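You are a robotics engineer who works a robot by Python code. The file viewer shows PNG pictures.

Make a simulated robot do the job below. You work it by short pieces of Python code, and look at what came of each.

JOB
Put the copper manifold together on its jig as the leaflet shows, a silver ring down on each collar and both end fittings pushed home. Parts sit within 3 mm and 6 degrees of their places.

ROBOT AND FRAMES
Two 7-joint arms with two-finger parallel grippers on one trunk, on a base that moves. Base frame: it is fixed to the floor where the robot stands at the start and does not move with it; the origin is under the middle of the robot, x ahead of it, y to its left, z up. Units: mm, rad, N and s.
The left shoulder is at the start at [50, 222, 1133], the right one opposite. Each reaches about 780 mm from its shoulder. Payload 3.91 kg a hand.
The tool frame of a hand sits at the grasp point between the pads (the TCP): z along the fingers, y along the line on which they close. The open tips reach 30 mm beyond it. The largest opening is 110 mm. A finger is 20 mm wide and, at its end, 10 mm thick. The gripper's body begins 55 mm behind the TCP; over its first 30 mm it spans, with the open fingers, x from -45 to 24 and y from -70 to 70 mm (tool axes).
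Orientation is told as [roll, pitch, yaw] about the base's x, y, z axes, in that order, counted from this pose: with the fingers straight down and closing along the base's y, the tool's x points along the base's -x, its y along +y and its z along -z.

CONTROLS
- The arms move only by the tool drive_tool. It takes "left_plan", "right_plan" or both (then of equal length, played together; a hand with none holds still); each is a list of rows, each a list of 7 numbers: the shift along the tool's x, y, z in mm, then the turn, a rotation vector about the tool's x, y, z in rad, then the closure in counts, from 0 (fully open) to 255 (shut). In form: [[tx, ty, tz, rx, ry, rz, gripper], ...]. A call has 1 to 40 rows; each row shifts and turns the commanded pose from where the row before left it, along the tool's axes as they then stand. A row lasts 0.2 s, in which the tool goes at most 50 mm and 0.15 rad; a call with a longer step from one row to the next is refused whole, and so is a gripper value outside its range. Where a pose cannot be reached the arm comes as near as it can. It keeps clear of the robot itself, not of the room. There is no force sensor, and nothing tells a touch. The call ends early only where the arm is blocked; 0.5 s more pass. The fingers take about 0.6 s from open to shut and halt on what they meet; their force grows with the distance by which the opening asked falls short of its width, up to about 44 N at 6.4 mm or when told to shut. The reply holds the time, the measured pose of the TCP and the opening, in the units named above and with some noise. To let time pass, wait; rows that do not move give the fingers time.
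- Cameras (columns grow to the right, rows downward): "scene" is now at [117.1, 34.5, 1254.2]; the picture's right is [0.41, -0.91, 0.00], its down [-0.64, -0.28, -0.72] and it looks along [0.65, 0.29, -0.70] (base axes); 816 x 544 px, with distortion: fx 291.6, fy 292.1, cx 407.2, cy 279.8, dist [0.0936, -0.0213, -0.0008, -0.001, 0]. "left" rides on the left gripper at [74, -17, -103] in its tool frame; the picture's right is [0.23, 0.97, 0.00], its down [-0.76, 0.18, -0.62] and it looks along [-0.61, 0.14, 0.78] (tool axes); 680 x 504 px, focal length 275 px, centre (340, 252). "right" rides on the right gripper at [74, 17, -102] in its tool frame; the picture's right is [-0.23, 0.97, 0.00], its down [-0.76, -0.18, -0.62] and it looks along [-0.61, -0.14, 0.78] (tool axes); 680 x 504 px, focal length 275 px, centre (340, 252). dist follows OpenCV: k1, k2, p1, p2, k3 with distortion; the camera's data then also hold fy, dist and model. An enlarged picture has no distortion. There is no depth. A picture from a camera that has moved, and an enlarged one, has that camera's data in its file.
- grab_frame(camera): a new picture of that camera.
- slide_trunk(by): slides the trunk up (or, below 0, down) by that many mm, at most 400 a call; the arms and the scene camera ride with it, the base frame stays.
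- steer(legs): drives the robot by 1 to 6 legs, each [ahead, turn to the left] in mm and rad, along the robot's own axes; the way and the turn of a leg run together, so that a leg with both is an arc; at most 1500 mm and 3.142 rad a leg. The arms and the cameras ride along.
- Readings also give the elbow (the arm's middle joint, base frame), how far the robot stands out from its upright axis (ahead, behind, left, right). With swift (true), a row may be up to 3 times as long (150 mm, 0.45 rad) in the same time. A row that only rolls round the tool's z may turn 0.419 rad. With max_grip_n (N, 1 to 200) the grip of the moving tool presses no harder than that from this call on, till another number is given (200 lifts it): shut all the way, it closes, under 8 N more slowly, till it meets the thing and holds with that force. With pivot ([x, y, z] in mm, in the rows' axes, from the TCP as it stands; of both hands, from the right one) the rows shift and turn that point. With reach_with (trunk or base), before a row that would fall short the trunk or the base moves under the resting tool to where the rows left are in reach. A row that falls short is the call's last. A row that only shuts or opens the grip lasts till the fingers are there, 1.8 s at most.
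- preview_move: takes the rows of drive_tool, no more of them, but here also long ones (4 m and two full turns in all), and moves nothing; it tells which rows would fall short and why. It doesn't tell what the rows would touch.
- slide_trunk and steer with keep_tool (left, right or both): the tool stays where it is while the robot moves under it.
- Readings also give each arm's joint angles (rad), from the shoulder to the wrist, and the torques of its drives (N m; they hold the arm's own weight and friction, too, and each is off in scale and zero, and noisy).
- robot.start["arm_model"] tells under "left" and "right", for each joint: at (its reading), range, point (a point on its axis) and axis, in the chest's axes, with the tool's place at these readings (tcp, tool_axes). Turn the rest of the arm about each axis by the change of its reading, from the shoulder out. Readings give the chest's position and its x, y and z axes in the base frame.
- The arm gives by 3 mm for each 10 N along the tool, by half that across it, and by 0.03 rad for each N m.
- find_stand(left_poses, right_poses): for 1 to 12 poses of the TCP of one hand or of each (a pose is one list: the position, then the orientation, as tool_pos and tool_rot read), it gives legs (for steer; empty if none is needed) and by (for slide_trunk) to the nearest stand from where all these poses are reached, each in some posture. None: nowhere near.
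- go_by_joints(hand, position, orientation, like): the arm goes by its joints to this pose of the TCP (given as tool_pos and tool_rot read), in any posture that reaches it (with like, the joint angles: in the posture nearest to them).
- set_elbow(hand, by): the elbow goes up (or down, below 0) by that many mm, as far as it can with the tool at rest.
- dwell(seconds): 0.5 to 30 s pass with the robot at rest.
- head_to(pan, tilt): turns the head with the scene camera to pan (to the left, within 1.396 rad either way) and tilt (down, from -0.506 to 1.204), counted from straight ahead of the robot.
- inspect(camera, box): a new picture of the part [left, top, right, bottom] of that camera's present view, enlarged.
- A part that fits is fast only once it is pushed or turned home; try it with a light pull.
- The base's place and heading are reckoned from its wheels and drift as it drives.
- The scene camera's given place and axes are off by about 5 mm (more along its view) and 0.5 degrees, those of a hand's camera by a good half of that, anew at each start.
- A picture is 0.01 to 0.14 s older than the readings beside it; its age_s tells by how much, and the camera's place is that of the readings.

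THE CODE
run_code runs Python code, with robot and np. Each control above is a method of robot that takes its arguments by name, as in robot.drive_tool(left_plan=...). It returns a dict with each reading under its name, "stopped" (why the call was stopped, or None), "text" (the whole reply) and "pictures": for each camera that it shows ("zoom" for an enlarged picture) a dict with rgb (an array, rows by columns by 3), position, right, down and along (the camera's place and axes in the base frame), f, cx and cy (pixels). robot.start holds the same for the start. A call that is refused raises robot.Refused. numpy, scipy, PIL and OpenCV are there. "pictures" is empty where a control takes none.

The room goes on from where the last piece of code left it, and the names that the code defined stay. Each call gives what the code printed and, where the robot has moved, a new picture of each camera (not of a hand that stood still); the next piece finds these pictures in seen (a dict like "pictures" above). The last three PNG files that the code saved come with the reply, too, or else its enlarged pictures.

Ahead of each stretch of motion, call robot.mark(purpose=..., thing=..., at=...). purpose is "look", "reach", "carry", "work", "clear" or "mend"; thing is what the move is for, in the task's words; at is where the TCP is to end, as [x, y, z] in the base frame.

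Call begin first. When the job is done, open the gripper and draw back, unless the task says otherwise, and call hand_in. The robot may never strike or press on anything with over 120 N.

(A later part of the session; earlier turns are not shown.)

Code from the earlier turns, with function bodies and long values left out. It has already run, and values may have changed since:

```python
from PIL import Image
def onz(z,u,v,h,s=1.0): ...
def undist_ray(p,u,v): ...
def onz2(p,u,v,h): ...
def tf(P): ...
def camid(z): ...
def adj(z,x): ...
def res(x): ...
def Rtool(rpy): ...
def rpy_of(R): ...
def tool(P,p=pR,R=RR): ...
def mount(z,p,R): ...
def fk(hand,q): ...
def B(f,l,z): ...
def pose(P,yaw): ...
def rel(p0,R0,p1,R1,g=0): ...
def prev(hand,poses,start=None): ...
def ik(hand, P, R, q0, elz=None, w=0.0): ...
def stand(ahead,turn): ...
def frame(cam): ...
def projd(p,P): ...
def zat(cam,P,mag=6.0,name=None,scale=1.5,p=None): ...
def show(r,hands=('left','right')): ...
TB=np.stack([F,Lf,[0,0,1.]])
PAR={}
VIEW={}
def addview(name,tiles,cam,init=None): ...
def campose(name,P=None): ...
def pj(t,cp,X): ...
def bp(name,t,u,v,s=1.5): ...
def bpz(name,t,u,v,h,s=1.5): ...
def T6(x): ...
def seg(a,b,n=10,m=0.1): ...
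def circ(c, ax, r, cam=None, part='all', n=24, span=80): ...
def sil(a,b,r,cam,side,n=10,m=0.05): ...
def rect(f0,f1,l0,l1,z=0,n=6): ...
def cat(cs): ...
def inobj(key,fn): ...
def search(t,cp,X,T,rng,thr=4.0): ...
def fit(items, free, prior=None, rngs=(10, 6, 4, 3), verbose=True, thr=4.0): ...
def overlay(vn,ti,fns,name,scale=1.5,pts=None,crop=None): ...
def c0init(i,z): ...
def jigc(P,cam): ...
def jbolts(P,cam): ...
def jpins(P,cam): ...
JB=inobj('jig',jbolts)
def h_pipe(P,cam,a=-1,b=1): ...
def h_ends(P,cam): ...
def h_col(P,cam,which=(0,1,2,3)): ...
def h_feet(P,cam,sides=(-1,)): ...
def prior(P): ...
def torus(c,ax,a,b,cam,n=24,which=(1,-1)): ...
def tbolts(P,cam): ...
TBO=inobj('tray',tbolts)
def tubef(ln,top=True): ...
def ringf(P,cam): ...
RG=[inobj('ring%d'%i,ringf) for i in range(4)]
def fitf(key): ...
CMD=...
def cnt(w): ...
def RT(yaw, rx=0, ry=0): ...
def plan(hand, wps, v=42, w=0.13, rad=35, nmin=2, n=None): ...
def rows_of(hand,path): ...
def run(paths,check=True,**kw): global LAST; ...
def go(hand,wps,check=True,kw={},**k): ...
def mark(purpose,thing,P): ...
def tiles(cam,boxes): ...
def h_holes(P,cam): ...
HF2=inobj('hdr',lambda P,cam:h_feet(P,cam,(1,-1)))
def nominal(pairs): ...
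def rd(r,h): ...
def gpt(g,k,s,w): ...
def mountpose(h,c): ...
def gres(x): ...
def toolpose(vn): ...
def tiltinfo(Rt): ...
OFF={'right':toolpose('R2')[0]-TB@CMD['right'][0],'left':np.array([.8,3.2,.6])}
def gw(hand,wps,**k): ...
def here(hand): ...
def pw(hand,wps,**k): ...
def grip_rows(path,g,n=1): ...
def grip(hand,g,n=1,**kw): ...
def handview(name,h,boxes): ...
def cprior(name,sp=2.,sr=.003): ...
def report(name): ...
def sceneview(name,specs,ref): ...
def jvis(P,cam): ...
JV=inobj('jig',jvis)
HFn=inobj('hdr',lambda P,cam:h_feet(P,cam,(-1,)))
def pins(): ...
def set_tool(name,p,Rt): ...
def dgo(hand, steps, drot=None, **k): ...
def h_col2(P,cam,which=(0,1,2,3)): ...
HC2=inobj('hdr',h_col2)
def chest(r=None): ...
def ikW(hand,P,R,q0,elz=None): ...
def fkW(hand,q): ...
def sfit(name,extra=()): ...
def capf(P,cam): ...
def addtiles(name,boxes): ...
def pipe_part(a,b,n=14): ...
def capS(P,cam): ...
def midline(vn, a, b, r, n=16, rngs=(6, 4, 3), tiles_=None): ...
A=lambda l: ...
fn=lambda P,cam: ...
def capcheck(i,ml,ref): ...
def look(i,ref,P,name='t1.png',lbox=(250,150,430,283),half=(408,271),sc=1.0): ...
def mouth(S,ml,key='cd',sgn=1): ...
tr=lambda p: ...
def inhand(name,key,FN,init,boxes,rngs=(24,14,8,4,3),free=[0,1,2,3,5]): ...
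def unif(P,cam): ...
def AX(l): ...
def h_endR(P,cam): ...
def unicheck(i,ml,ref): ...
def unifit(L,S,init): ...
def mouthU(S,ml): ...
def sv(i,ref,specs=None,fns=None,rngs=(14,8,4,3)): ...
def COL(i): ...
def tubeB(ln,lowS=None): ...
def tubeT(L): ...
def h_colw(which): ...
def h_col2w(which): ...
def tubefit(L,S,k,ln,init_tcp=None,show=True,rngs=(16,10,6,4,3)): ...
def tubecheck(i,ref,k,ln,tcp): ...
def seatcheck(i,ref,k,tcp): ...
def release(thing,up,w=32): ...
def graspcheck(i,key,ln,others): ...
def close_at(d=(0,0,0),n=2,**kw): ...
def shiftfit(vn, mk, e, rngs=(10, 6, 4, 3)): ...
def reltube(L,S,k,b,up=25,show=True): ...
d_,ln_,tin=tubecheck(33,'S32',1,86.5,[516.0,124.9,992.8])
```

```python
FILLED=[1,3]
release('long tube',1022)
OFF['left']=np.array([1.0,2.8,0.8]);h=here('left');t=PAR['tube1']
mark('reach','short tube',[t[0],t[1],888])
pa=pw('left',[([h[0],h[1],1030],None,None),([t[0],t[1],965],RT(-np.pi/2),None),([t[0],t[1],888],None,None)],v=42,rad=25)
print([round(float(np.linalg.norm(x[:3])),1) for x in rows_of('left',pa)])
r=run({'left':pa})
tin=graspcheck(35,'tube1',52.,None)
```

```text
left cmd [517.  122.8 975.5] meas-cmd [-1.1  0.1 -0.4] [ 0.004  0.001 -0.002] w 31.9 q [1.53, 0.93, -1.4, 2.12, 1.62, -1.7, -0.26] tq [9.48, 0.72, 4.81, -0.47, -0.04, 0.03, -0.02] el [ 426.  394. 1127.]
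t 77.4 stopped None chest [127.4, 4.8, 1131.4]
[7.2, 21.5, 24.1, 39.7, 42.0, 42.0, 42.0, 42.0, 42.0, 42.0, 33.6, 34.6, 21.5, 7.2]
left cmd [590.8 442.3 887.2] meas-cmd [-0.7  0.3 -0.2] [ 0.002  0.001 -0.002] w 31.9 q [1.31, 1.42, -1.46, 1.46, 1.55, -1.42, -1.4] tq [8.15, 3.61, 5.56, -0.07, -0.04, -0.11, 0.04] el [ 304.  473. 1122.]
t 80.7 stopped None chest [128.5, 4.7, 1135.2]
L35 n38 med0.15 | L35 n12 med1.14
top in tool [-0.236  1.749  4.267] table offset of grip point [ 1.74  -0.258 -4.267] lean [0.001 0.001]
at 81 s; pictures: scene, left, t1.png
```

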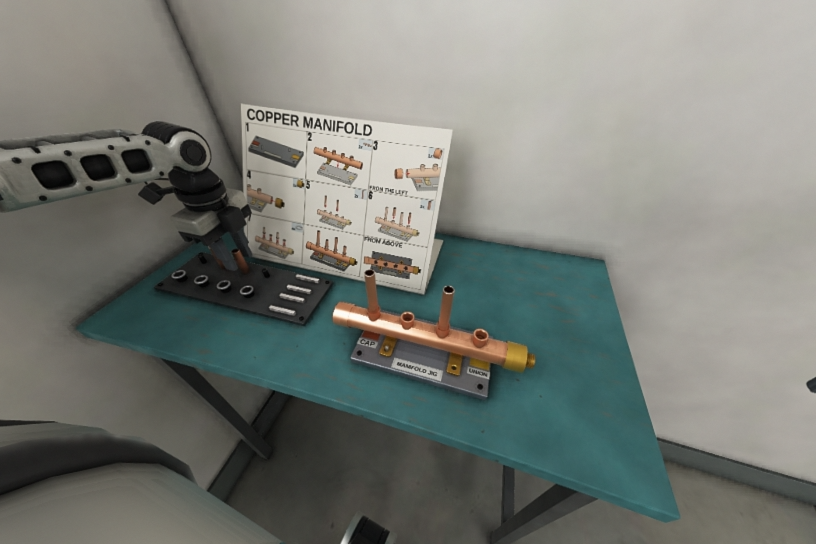

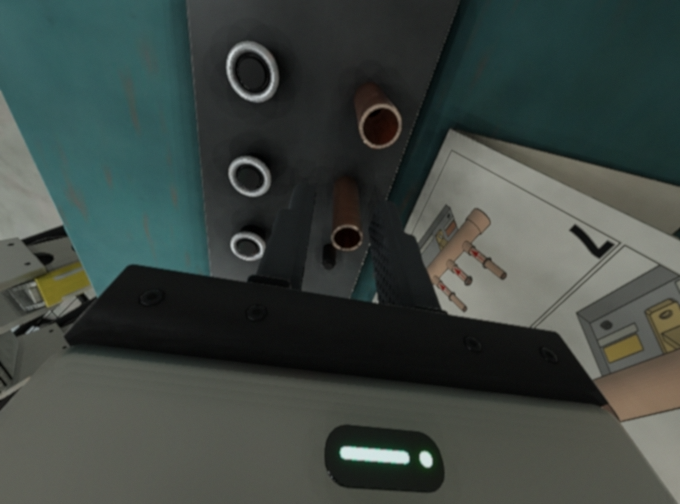

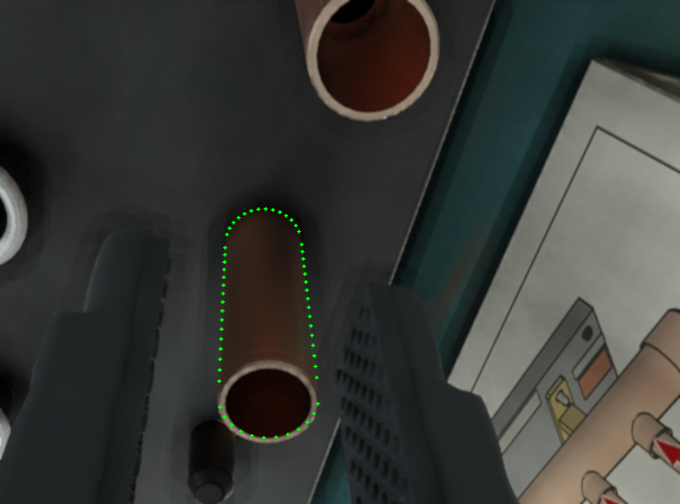

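```python
addtiles('L35',[[195,28,310,113],[193,133,308,218]])
close_at([1.2,0,0])
TIN=(np.array([-.2,0.2,56.]),tin[1])
c=COL(4);mark('carry','short tube',[c[0],c[1],948.6])
OFF['left']=np.array([-.3,4.7,1.2]);h=here('left');tg=c+[0,.2,56+5.5]
r=gw('left',[([h[0],h[1],975],None,None),([570,tg[1],978],RT(-np.pi/2),None),([tg[0],tg[1],976],None,None),(tg,None,None)],v=40,rad=24)
d_,ln_,tin=tubecheck(36,'S34',4,52.,None)
d2,hs=reltube('L36','S36',4,PAR['tb'][:3].copy(),up=8)
```

```text
left cmd [592.  442.3 887.2] meas-cmd [-2.6  0.1 -0.3] [ 0.002  0.001 -0.002] w 13.9 q [1.31, 1.41, -1.46, 1.46, 1.54, -1.42, -1.4] tq [7.47, 2.73, 5.42, -0.66, 0.05, -0.08, -0.04] el [ 308.  475. 1119.]
t 81.2 stopped None chest [128.5, 4.6, 1135.2]
left cmd [517.2 -45.5 964.4] meas-cmd [-1.5 -1.1 -1.7] [0.001 0.    0.001] w 13.9 q [1.52, 0.35, -1.44, 1.81, 1.56, -1.7, 0.01] tq [11.96, 0.39, 5.38, -0.24, 0.01, 0.05, -0.05] el [ 498.  240. 1117.]
t 85.2 stopped None chest [127.6, 5.4, 1129.0]
L36 n42 med0.59 | L36 n25 med0.31 | L36 n15 med0.93 | L36 n55 med0.15 | L36 n54 med0.36
L36 TCP [516.72 -42.6  964.05] rpy [ 0.005  0.004 -1.568] minus cmd [-0.53  2.87 -0.39] [ 0.004 -0.005  0.003] minus reading [0.93 4.02 1.35]
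L36 n51 med0.36 | L36 n10 med0.59 | S36 n84 med0.19
bottom [517.005 -42.083 908.256] minus collar [ 0.061 -1.108  4.115] lean(f,l per z) [-0.007 -0.004] len [52.227] in tool [ 0.291  0.015 55.793] [-0.    -0.003 -1.   ]
L36 collar [-0.035 -0.097] tube [-0.011 -0.089]
S36 collar [-0.042  0.091] tube [0.045 0.037]
tube - collar (f,l) [ 0.061 -1.196] height by hand, scene [3.93 4.05]
at 85 s; pictures: scene, left, t1.png
```

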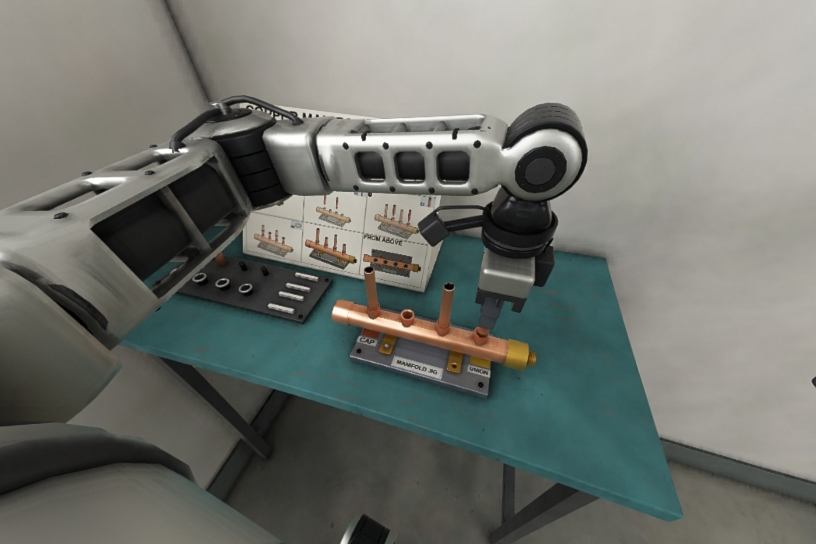

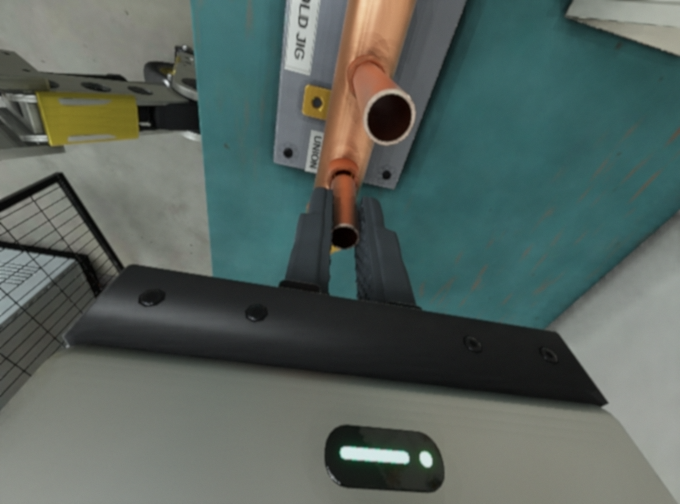

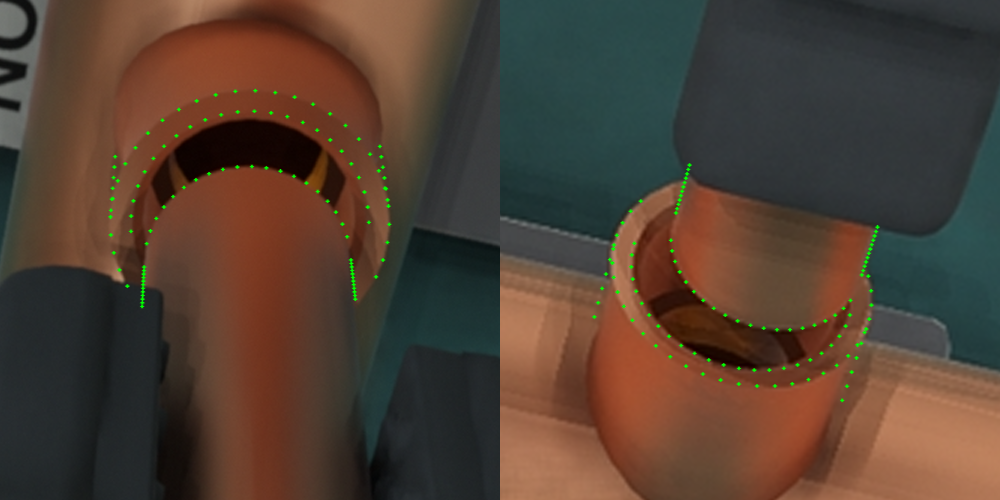

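```python
TIN=tin
def insert(dx,dy,h):
    p=TB@CMD['left'][0];R=CMD['left'][1];g=CMD['left'][2];T=h+11.6+2.2
    zs=[.6,1.6,3,4.6,6.6,9.5,12.5,T-2.2,T-.7,T]
    return run({'left':[(TB.T@(p+np.array([dx,dy,-z])),R,g) for z in zs]})
r=insert(0.1,.85,4.0)
seatcheck(37,'S36',4,[516.7,-41.3,948.4])
```

```text
left cmd [517.3 -44.6 946.6] meas-cmd [-1.  -0.4 -0.8] [ 0.002 -0.    -0.001] w 13.9 q [1.49, 0.36, -1.46, 1.82, 1.52, -1.67, 0.0] tq [10.89, 0.24, 4.54, 0.08, -0.11, 0.06, 0.01] el [ 501.  242. 1110.]
t 87.3 stopped None chest [127.4, 5.3, 1129.1]
L37 TCP [516.3  -40.67 948.36] rpy [ 0.005  0.001 -1.569] minus cmd [-1.04  3.96  1.72] [ 0.001 -0.005  0.002] minus reading [-0.04  4.33  2.56]
bottom from grip minus collar [ -0.36    0.654 -11.575]
slip in grip 0.007337596390470935
header [516.785  42.398 871.758   0.      0.      0.   ]
at 87 s; pictures: scene, left, t1.png
```

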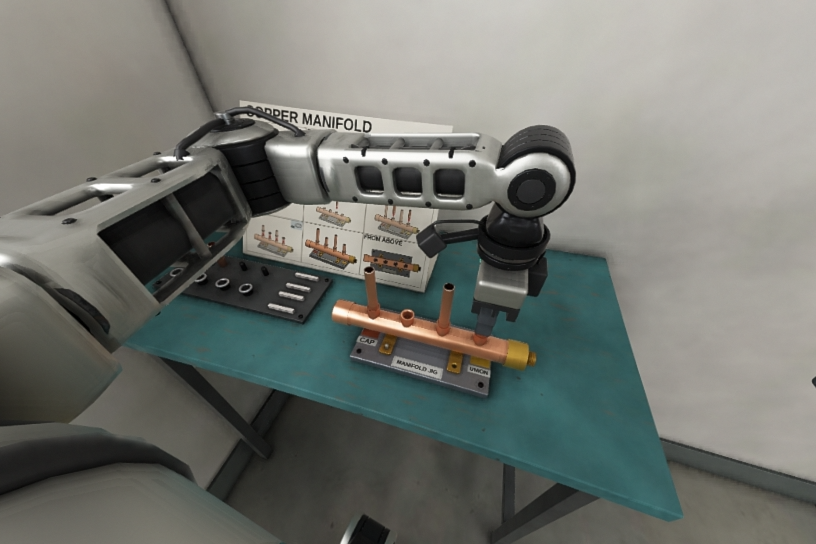

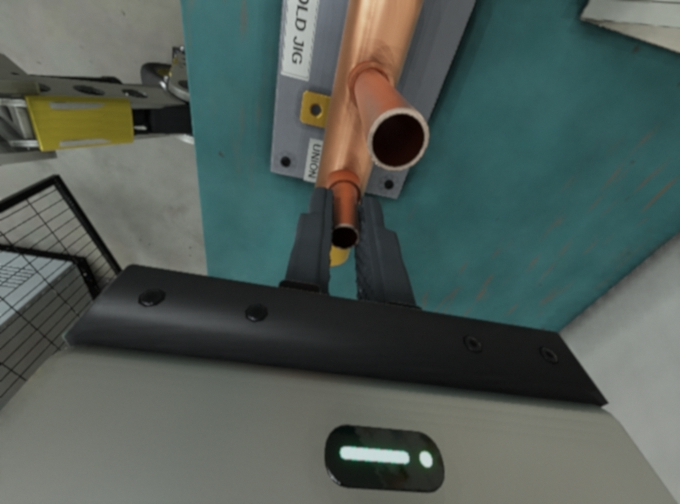

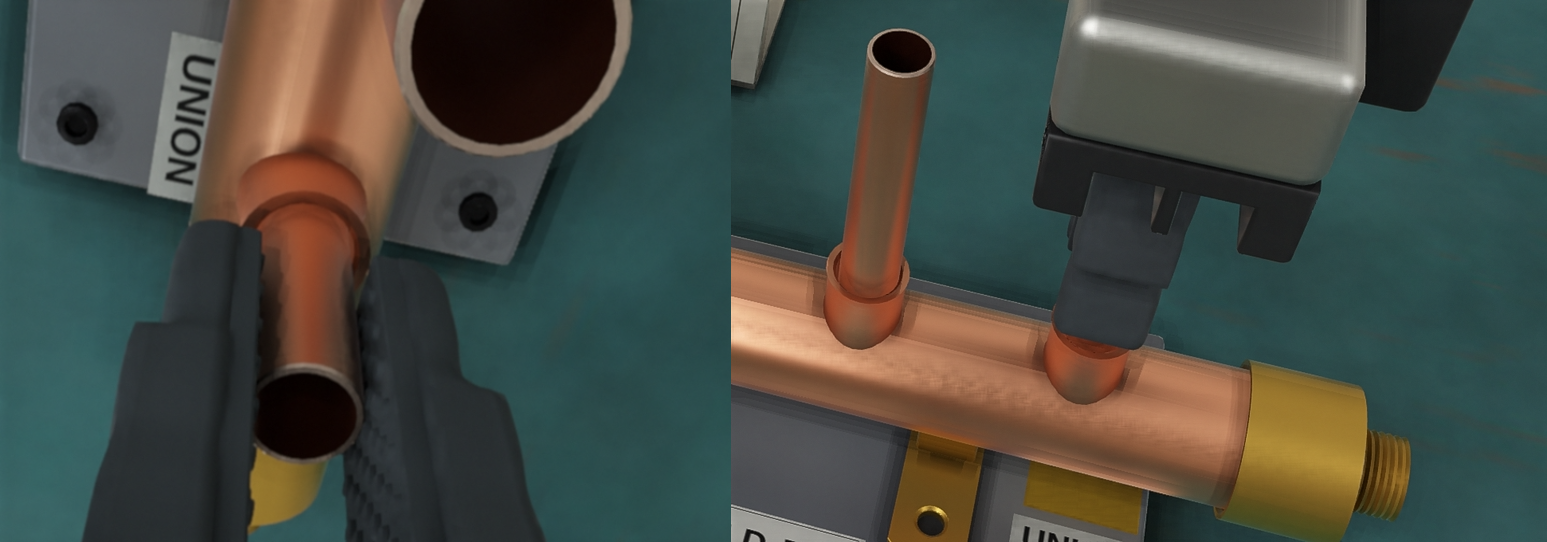

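```python
FILLED=[1,3,4]
release('short tube',1028)
OFF['left']=np.array([0.0,2.8,1.5]);h=here('left');t=PAR['tube2']
mark('reach','short tube',[t[0],t[1],888.5])
pa=pw('left',[([h[0],h[1],1036],None,None),([541,140,1030],None,None),([t[0],t[1],965],RT(-np.pi/2),None),([t[0],t[1],888.5],None,None)],v=42,rad=25)
print([round(float(np.linalg.norm(x[:3])),1) for x in rows_of('left',pa)])
r=run({'left':pa})
tin=graspcheck(38,'tube2',52.2,None)
```

```text
left cmd [517.3 -44.6 946.6] meas-cmd [-0.7 -1.4 -0.9] [ 0.002 -0.    -0.001] w 31.9 q [1.49, 0.36, -1.46, 1.82, 1.52, -1.67, 0.0] tq [12.07, 0.24, 5.4, -0.06, 0.02, -0.03, 0.0] el [ 498.  243. 1109.]
t 87.9 stopped None chest [127.5, 5.4, 1129.0]
[10.3, 30.8, 38.0, 34.0, 42.0, 42.0, 42.0, 41.9, 42.0, 42.0, 42.0, 42.0, 42.0, 42.0, 42.0, 39.3, 35.2, 30.8, 10.3]
left cmd [591.7 491.9 887. ] meas-cmd [-1.1 -1.4 -0.9] [ 0.     0.    -0.001] w 31.9 q [1.27, 1.41, -1.41, 1.29, 1.56, -1.42, -1.57] tq [7.25, 3.69, 4.9, -0.55, -0.03, 0.06, 0.05] el [ 307.  471. 1118.]
t 92.1 stopped None chest [128.0, 4.8, 1135.1]
L38 n35 med0.13 | L38 n11 med0.77
top in tool [0.897 0.32  3.589] table offset of grip point [ 0.302  0.891 -3.589] lean [0.001 0.   ]
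at 92 s; pictures: scene, left, t1.png
```

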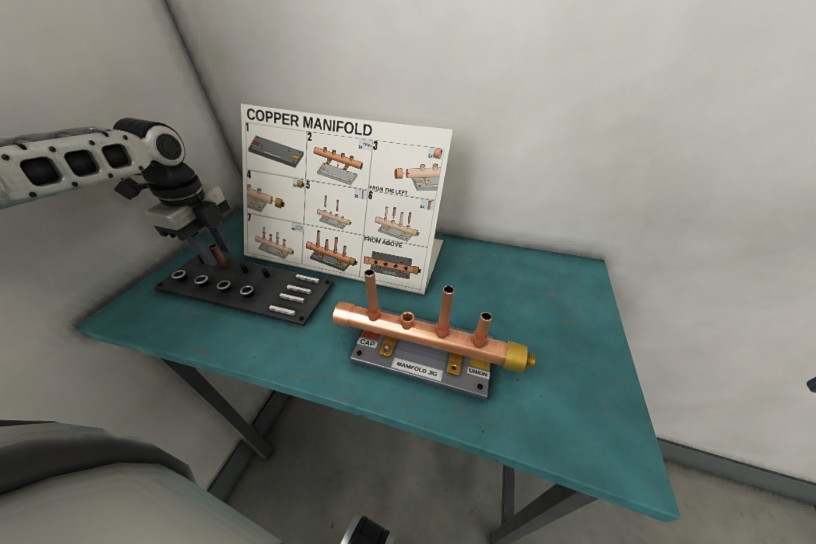

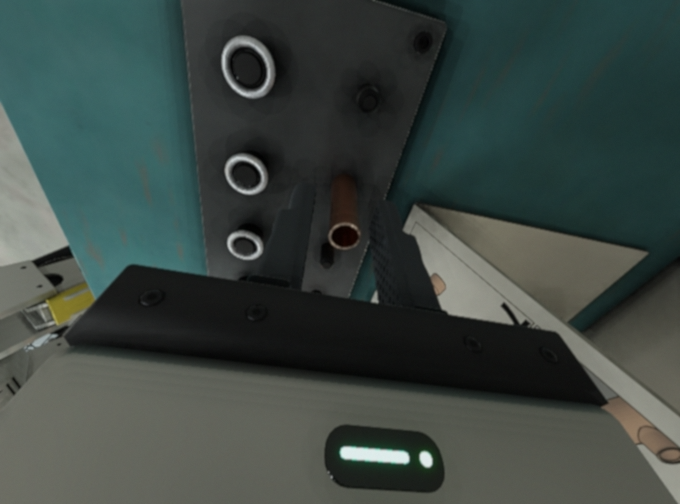

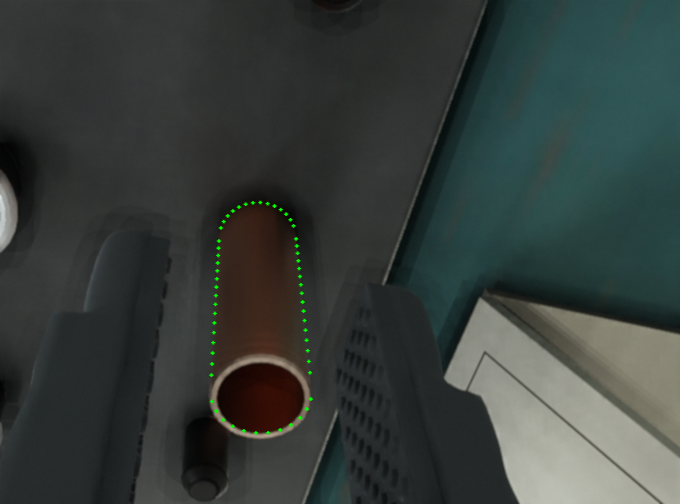

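```python
addtiles('L38',[[190,25,305,110],[190,131,305,216],[350,20,465,125]])
close_at()
TIN=(np.array([.9,0.1,55.8]),tin[1])
c=COL(2);mark('carry','short tube',[c[0],c[1],948.4])
OFF['left']=np.array([-.4,3.0,0.3]);h=here('left');tg=c+[-.3,-1.2,55.8+4.5]
r=gw('left',[([h[0],h[1],975],None,None),([572,tg[1],978],RT(-np.pi/2),None),([tg[0],tg[1],976],None,None),(tg,None,None)],v=40,rad=24)
d_,ln_,tin=tubecheck(39,'S37',2,52.2,None)
d2,hs=reltube('L39','S39',2,PAR['tb'][:3].copy(),up=8)
```

```text
left cmd [591.7 491.9 887. ] meas-cmd [-0.4 -2.1  1.5] [ 0.     0.    -0.001] w 13.9 q [1.27, 1.41, -1.41, 1.29, 1.56, -1.43, -1.57] tq [7.9, 4.44, 5.12, -0.4, -0.01, -0.05, -0.01] el [ 307.  473. 1116.]
t 92.8 stopped None chest [128.0, 4.8, 1135.1]
left cmd [516.9  66.  964.1] meas-cmd [ 0.1 -0.  -0.1] [ 0.     0.    -0.001] w 13.9 q [1.5, 0.74, -1.41, 2.05, 1.57, -1.69, -0.13] tq [11.07, 0.72, 5.13, -0.68, 0.05, -0.02, -0.06] el [ 459.  345. 1119.]
t 96.6 stopped None chest [126.9, 5.7, 1133.0]
L39 n43 med0.64 | L39 n25 med0.57 | L39 n39 med1.39 | L39 n73 med0.82 | L39 n49 med0.67
L39 TCP [516.49  68.77 964.49] rpy [ 0.006  0.003 -1.569] minus cmd [-0.39  2.79  0.35] [ 0.003 -0.006  0.001] minus reading [-0.47  2.8   0.49]
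L39 n62 med0.44 | L39 n12 med0.87 | S39 n137 med0.23
bottom [516.831  70.556 908.902] minus collar [0.051 0.373 4.761] lean(f,l per z) [ 0.003 -0.028] len [50.684] in tool [ 1.641  0.009 55.592] [-0.025  0.009 -1.   ]
L39 collar [0.018 1.267] tube [-0.003 -0.264]
S39 collar [0.056 0.091] tube [0.166 0.074]
tube - collar (f,l) [0.1   0.272] height by hand, scene [2.99 4.72]
at 97 s; pictures: scene, left, t1.png
```

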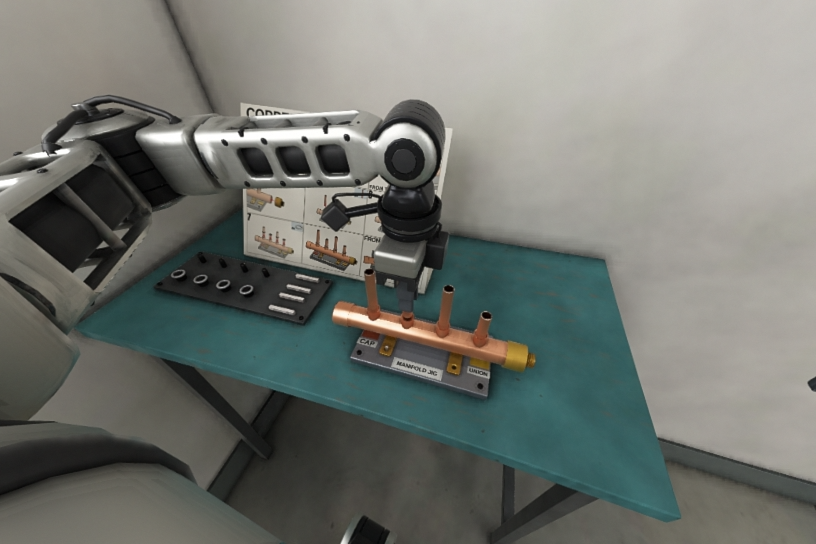

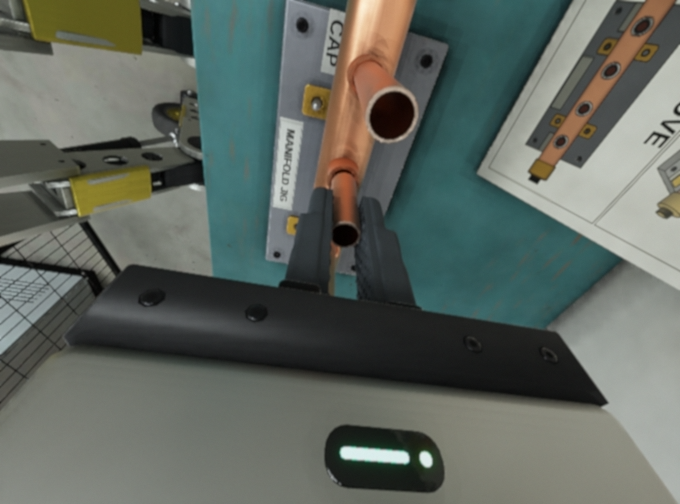

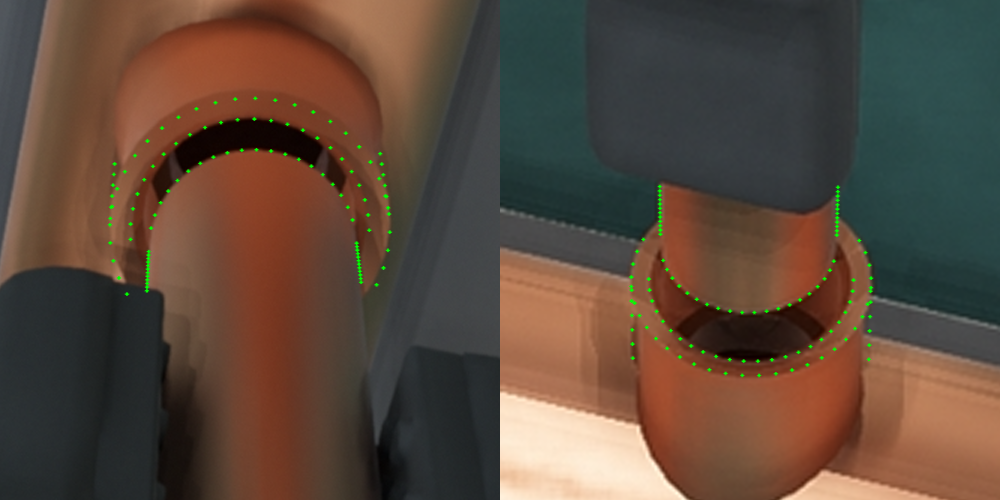

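```python
TIN=(np.array([1.4,0,55.6]),(TB@RT(-np.pi/2)).T);PAR['tl']=np.array([52.2])
r=insert(0,-.2,4.7)
seatcheck(40,'S39',2,[516.4,68.7,948.2])
```

```text
left cmd [516.9  65.8 945.6] meas-cmd [-2.2 -1.   0.5] [ 0.002 -0.002 -0.001] w 13.9 q [1.46, 0.74, -1.44, 2.06, 1.53, -1.66, -0.13] tq [9.77, 0.35, 4.31, -0.33, 0.07, -0.03, -0.03] el [ 454.  347. 1109.]
t 98.7 stopped None chest [126.7, 5.6, 1133.1]
L40 TCP [515.75  69.29 948.07] rpy [ 0.009 -0.002 -1.571] minus cmd [-1.13  3.51  2.43] [-0.002 -0.009  0.   ] minus reading [1.07 4.47 1.97]
bottom from grip minus collar [ -0.54    0.404 -11.672]
slip in grip -0.19133803713043562
header [516.801  42.379 871.758   0.      0.      0.   ]
at 99 s; pictures: scene, left, t1.png
```

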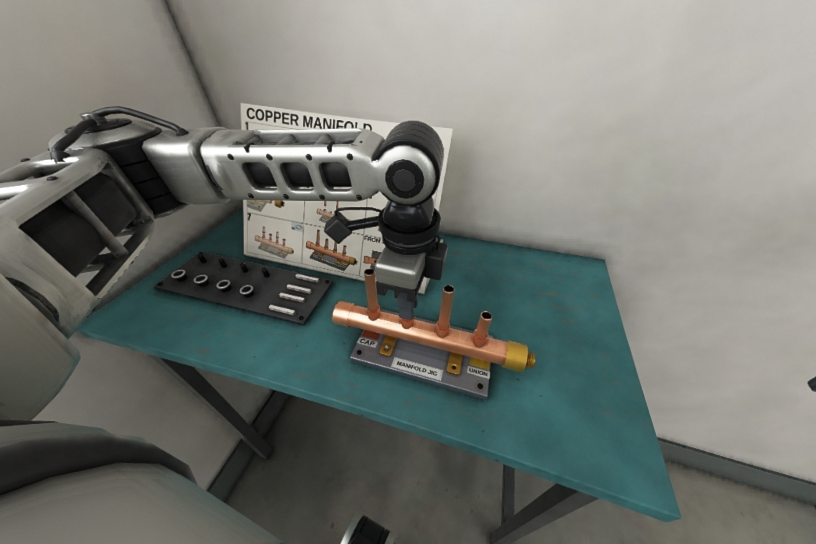

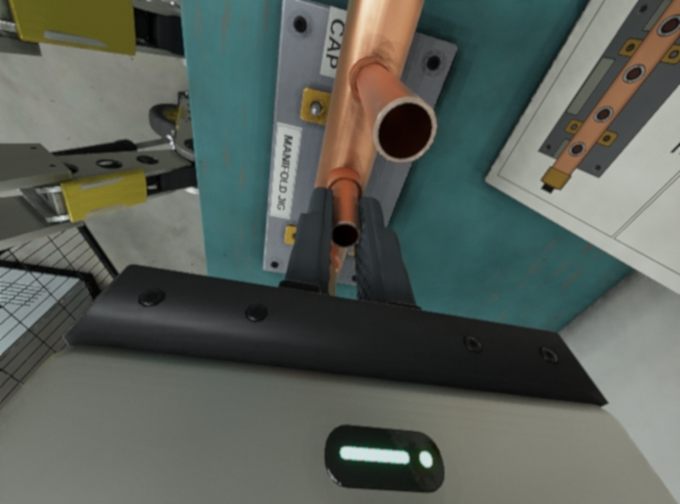

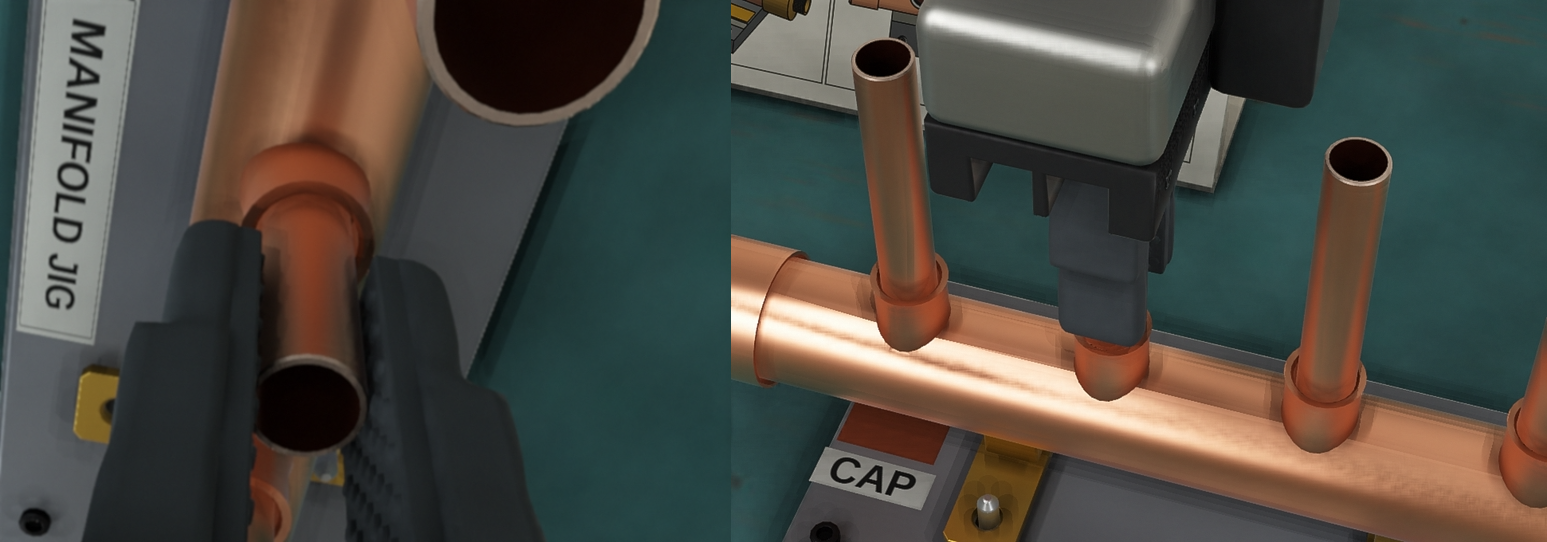

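```python
FILLED=[1,2,3,4]
# ring and post sizes from stored views
PAR['pd']=np.array([9.8,831.7])
def postf(i): return lambda P,cam:cat([circ([P['ring%d'%i][0],P['ring%d'%i][1],P['pd'][1]],[0,0,1],P['pd'][0],cam,'near',14,80)]+[sil([P['ring%d'%i][0],P['ring%d'%i][1],832.5],[P['ring%d'%i][0],P['ring%d'%i][1],837],P['pd'][0],cam,s,5) for s in(1,-1)])
fit([(v,postf(i)) for v in('S0','S1') for i in range(4)],{'pd':[0]},rngs=(6,4,3),thr=1.0,verbose=False);print('post',PAR['pd'])
fit([('L38',f) for f in RG+[TBO]],{'c_L38':None},cprior('L38',1.5,.002),rngs=(16,8,4,3));report('L38')
fit([('L35',f) for f in RG+[TBO]],{'c_L35':None},cprior('L35',1.5,.002),rngs=(16,8,4,3));report('L35')
fit([('L31',f) for f in RG+[TBO]],{'c_L31':None},cprior('L31',1.5,.002),rngs=(16,8,4,3));report('L31')
ud0=PAR['ud'].copy();fit([(v,f) for v in('L31','L35','L38','S1') for f in RG],{'ud':[1,2]},rngs=(4,3),verbose=False);print(ud0,PAR['ud'])
release('short tube',1028)
OFF['left']=np.array([0.2,2.8,1.3]);h=here('left');t=PAR['ring0']
mark('reach','silver ring',[t[0],t[1],870.3])
pa=pw('left',[([h[0],h[1],1036],None,None),([524,175,1030],None,None),([t[0],t[1],955],RT(-np.pi/2),cnt(34)),([t[0],t[1],870.3],None,None)],v=42,rad=25)
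print([round(float(np.linalg.norm(x[:3])),1) for x in rows_of('left',pa)])
r=run({'left':pa})
def ringgrasp(i,k):
    L='L%d'%i;handview(L,'left',[[290,160,404,245],[260,130,440,263],[300,0,480,133]]);p,Rt=toolpose(L)
    PAR['rg']=PAR['ring%d'%k].copy();z0=PAR['rg'][2];fR=inobj('rg',ringf)
    fit([(L,fR)],{'rg':[0,1,2]},lambda P:[(P['rg'][2]-z0)/1.5],rngs=(24,14,8,4,3));o=PAR['rg'][:3]
    print('ring in tool',Rt.T@(o-p),'table offset',o-p);overlay(L,0,[fR],'t1.png',1.0);return Rt.T@(o-p)
rin=ringgrasp(41,0)
```

```text
post [  9.175 831.7  ]
L38 n0 med-1.00 | L38 n0 med-1.00 | L38 n101 med0.43 | L38 n96 med0.39 | L38 n22 med2.72
L38 TCP [592.08 494.12 888.1 ] rpy [-0.002 -0.002 -1.571] minus cmd [0.39 2.19 1.1 ] [-0.002  0.002 -0.   ] minus reading [1.46 3.61 2.  ]
L35 n2 med0.10 | L35 n106 med0.36 | L35 n93 med0.35 | L35 n0 med-1.00 | L35 n0 med-1.00
L35 TCP [590.41 445.54 889.2 ] rpy [-0.001  0.001 -1.571] minus cmd [-0.41  3.26  2.  ] [ 0.001  0.001 -0.001] minus reading [0.3  2.96 2.2 ]
L31 n48 med0.45 | L31 n48 med0.54 | L31 n96 med0.43 | L31 n123 med0.40 | L31 n40 med1.23
L31 TCP [591.65 544.06 920.09] rpy [-0.003  0.001 -0.612] minus cmd [1.12 3.25 0.89] [-0.002  0.003 -0.001] minus reading [0.67 1.5  2.09]
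[7.455 9.665 1.67 ] [7.455 9.637 1.712]
left cmd [516.9  65.8 945.6] meas-cmd [-0.7 -1.5 -0.4] [ 0.002 -0.002 -0.001] w 31.9 q [1.46, 0.74, -1.44, 2.06, 1.52, -1.66, -0.13] tq [10.49, 0.52, 5.04, -0.06, -0.01, -0.02, 0.01] el [ 459.  347. 1110.]
t 99.3 stopped None chest [126.8, 5.7, 1133.0]
[7.6, 22.7, 37.7, 28.8, 41.8, 41.8, 41.7, 41.9, 41.9, 41.9, 41.9, 34.4, 37.4, 22.7, 7.6]
left cmd [537.1 392.6 869. ] meas-cmd [-3.8 -1.1 -0.6] [-0.004  0.001 -0.004] w 33.9 q [1.21, 1.55, -1.44, 1.81, 1.51, -1.35, -1.18] tq [5.89, 4.56, 5.22, -0.15, -0.03, 0.04, -0.02] el [ 267.  484. 1124.]
t 102.7 stopped None chest [127.1, 4.0, 1130.4]
L41 n96 med0.27
ring in tool [ 0.41   1.345 25.078] table offset [  1.345   0.41  -25.078]
at 103 s; pictures: scene, left, t1.png
```

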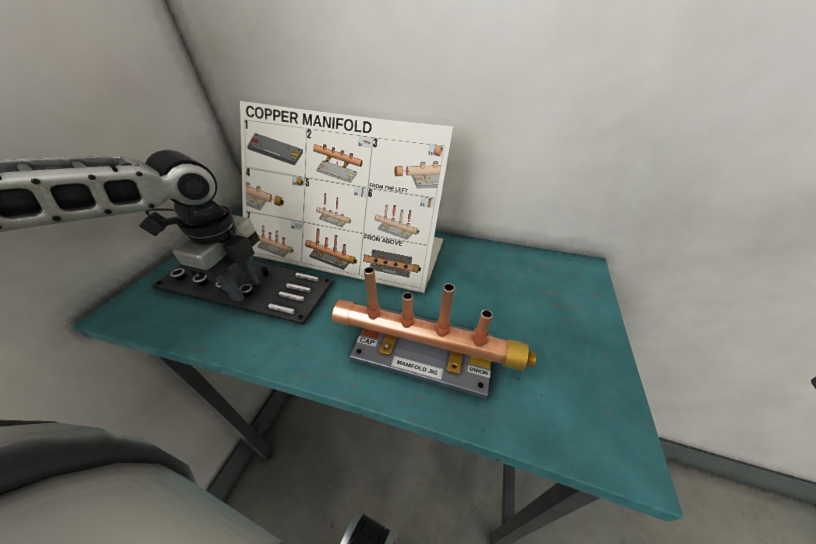

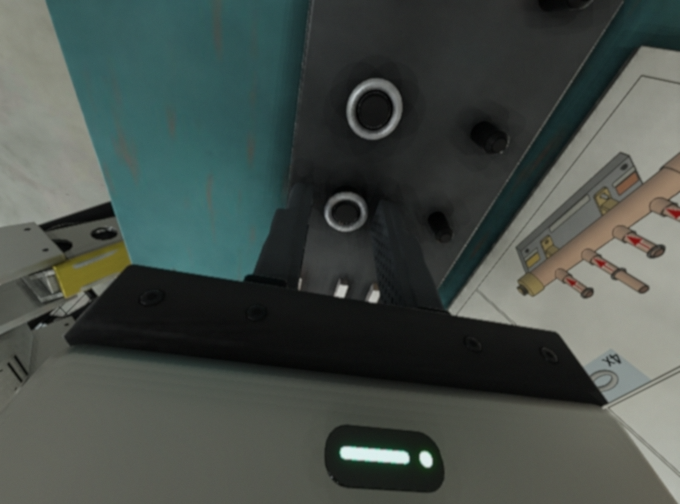

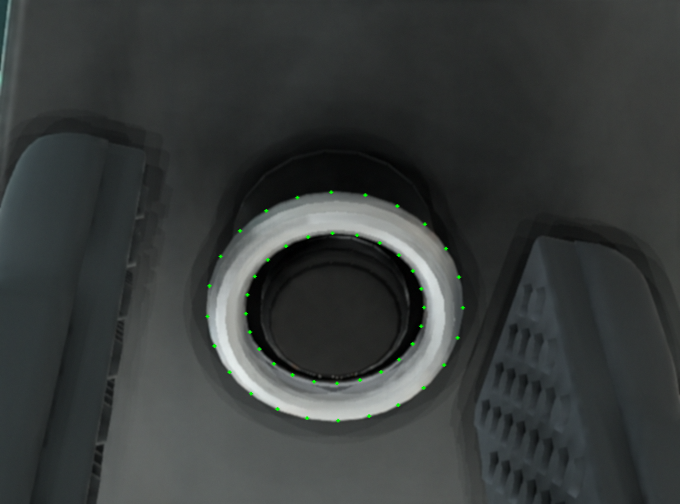

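```python
close_at([1.0,0,0],max_grip_n=15)
S=sv(42,'S40',[((505,42,850),5),((517,98,945),6),((517,-14,935),6),((560,310,850),6)])
fit([(S,f) for f in(pipe_part(-120,120,24),HC2,HFn)],{'hdr':[0,1,5]},rngs=(6,4,3),verbose=False);print(PAR['hdr'])
LEN={1:87.0,2:52.2,3:87.0,4:52.2}
def standing(k):
    def f(P,cam):
        t=P['top%d'%k];b=np.r_[P['top%d'%k][3:5],COL(k)[2]-11.6];ax=t[:3]-b;ax/=np.linalg.norm(ax);r_=P['ud'][0]
        return cat([sil(b+ax*16,t[:3]-ax*2,r_,cam,s,14) for s in(1,-1)]+[circ(t[:3],ax,r_,cam,'far',12,75),circ(t[:3],ax,r_-.9,cam,'all',24)])
    return f
for k in(1,2,3,4):
    c=COL(k);PAR['top%d'%k]=np.r_[c[:2],c[2]-11.6+LEN[k],c[:2]]
    fit([(S,standing(k))],{'top%d'%k:None},lambda P:np.r_[(P['top%d'%k][3:5]-c[:2])/.3,(P['top%d'%k][2]-(c[2]-11.6+LEN[k]))/.1,(P['top%d'%k][:2]-P['top%d'%k][3:5])/1.],rngs=(8,4,3),verbose=False);print(k,PAR['top%d'%k]-np.r_[c[:2],0,c[:2]])
a=np.hstack([overlay(S,i,[standing(k) for k in(1,2,3,4)],None,1.0) for i in(1,2)])
rin=ringgrasp(42,0);b=np.array(Image.open('t1.png'));Image.fromarray(b).save('t2.png');Image.fromarray(a).save('t1.png')
```

```text
left cmd [538.1 392.6 869. ] meas-cmd [-2.6  0.3  0.4] [-0.004  0.001 -0.002] w 22.3 q [1.21, 1.54, -1.44, 1.81, 1.51, -1.35, -1.18] tq [5.64, 4.58, 5.09, -0.54, 0.02, -0.03, -0.04] el [ 270.  482. 1123.]
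t 103.7 stopped None chest [127.1, 3.9, 1130.4]
[516.802  42.393 871.758   0.      0.      0.   ]
1 [  1.048   0.413 979.556   0.075   0.193]
2 [  0.086   0.21  944.756   0.143   0.195]
3 [  0.513  -0.452 979.55    0.241  -0.3  ]
4 [  0.215   0.303 944.752   0.203   0.27 ]
L42 n92 med0.41
ring in tool [ 0.533  0.187 26.062] table offset [  0.187   0.533 -26.062]
at 104 s; pictures: scene, left, t2.png, t1.png
```

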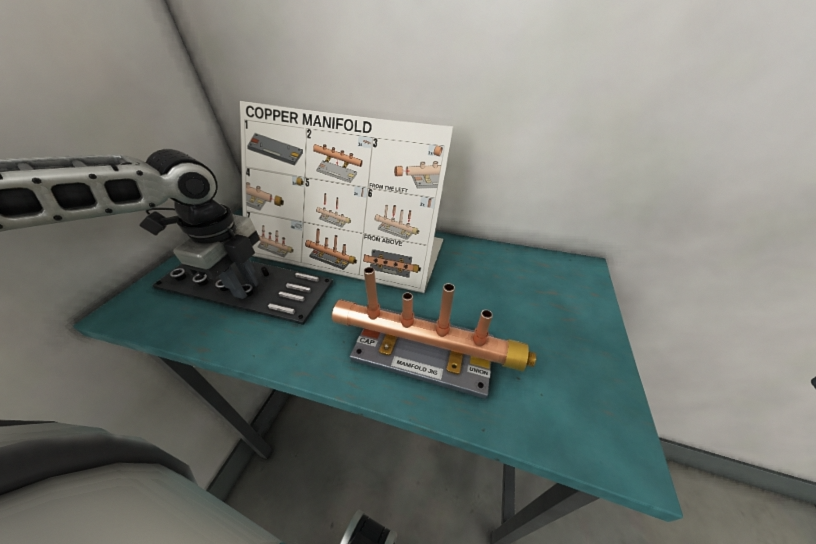

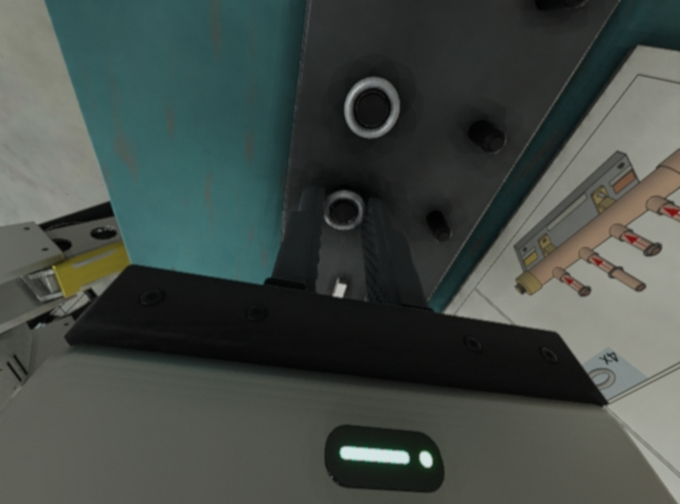

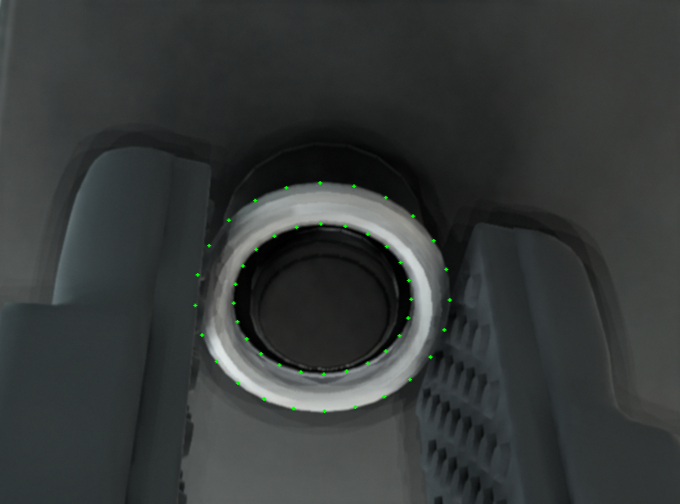

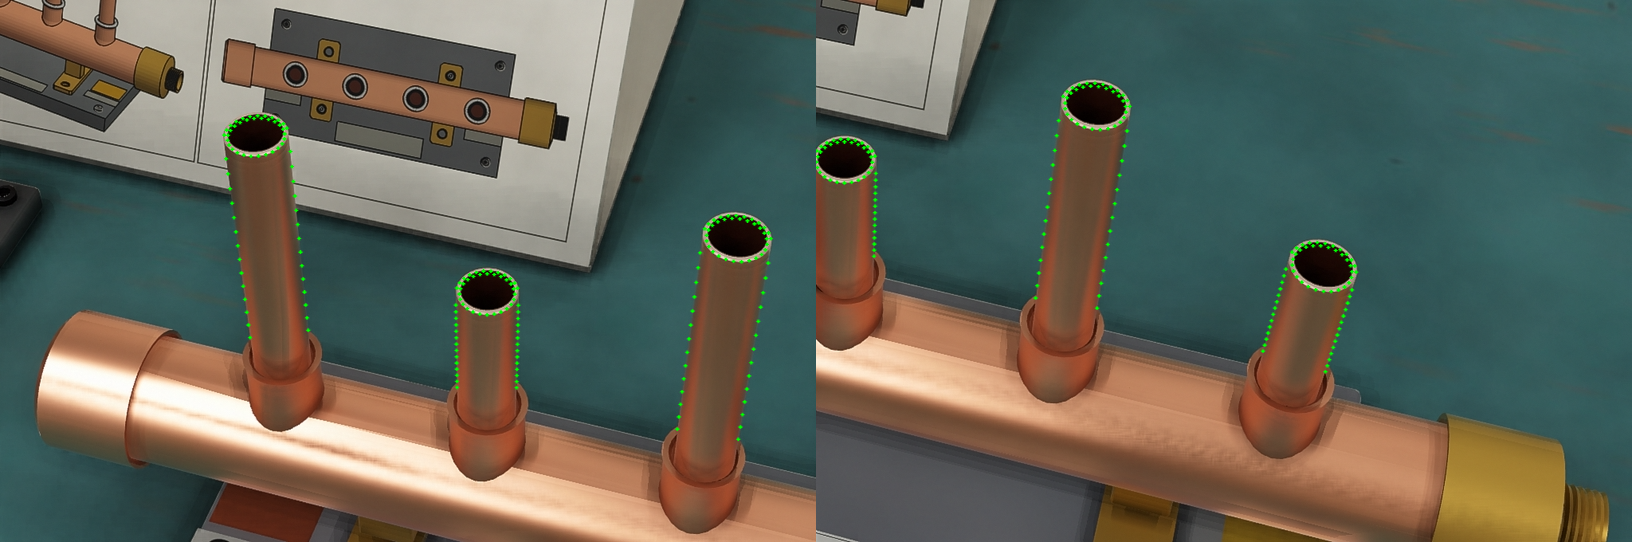

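```python
RIN=np.array([.5,.15,25.9])
def carry_ring(k,off):
    t=PAR['top%d'%k][:3];c=COL(k);mark('carry','silver ring',[c[0],c[1],933])
    OFF['left']=np.array(off,float);h=here('left');tg=np.array([c[0]-RIN[1],c[1]-RIN[0],t[2]+RIN[2]+5.5])
    w=[([h[0],h[1],935],None,None)]
    if k>1: w+=[([522,190,1030],RT(-np.pi/2),None),([tg[0],tg[1],1030],None,None)]
    else: w+=[([520,195,1031],RT(-np.pi/2),None),([tg[0],tg[1],1031],None,None)]
    return gw('left',w+[(tg,None,None)],v=40,rad=24)
def ringcheck(i,ref,k,tcp=None):
    c=COL(k);t=PAR['top%d'%k][:3].copy();L='L%d'%i
    S=sv(i,ref,[((505,42,850),5),((c[0],c[1],t[2]),6),((518,150,880),6),((560,310,850),6)])
    handview(L,'left',[[288,165,402,250],[260,90,440,223],[270,0,480,156],[230,60,350,200]])
    if tcp is not None: set_tool(L,np.array(tcp,float),TB@CMD['left'][1])
    yk=c[1]-PAR['hdr'][1]
    fit([(L,f) for f in(pipe_part(yk+5,min(yk+95,120),20),HF2,JV,JB)],{'c_'+L:None},cprior(L,1.5,.002),rngs=(16,10,6,4,3),verbose=False);report(L)
    p,Rt=toolpose(L);PAR['rg']=np.r_[p+Rt@RIN,0,0,0];r0=PAR['rg'].copy();fR=inobj('rg',ringf)
    fit([(L,fR)],{'rg':[0,1,2,3]},lambda P:[(P['rg'][2]-r0[2])/.5,P['rg'][3]/.05],rngs=(12,6,4,3));o=PAR['rg'][:3].copy()
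    print('ring in tool',Rt.T@(o-p),'tilt',PAR['rg'][3],'ring - top (model)',o-t)
    u,v=(pj(VIEW[S]['tiles'][1],campose(S),t)[0]*3).astype(int)
    a=overlay(L,0,[fR,standing(k)],None,542/504);b=overlay(S,1,[fR],None,3,crop=(u-300,v-271,u+300,v+271))
    Image.fromarray(np.hstack([a,b])).save('t1.png');return o-t
r=carry_ring(4,[-.6,3.6,.6])
d_=ringcheck(43,'S42',4)
```

```text
left cmd [517.3 -45.1 975.6] meas-cmd [-0.7 -0.8 -0.5] [-0.003  0.    -0.002] w 22.0 q [1.6, 0.36, -1.5, 1.81, 1.62, -1.64, 0.0] tq [12.1, 0.6, 5.46, -0.39, -0.04, 0.03, 0.02] el [ 499.  242. 1144.]
t 107.5 stopped None chest [128.7, 4.6, 1130.8]
L43 TCP [515.95 -41.24 975.36] rpy [ 0.005  0.001 -1.57 ] minus cmd [-1.32  3.82 -0.19] [ 0.001 -0.005  0.001] minus reading [-0.61  4.62  0.26]
L43 n92 med0.32
ring in tool [ 0.431  0.218 26.042] tilt -2.4732865105966928e-05 ring - top (model) [-0.743 -0.13   4.571]
at 108 s; pictures: scene, left, t1.png
```

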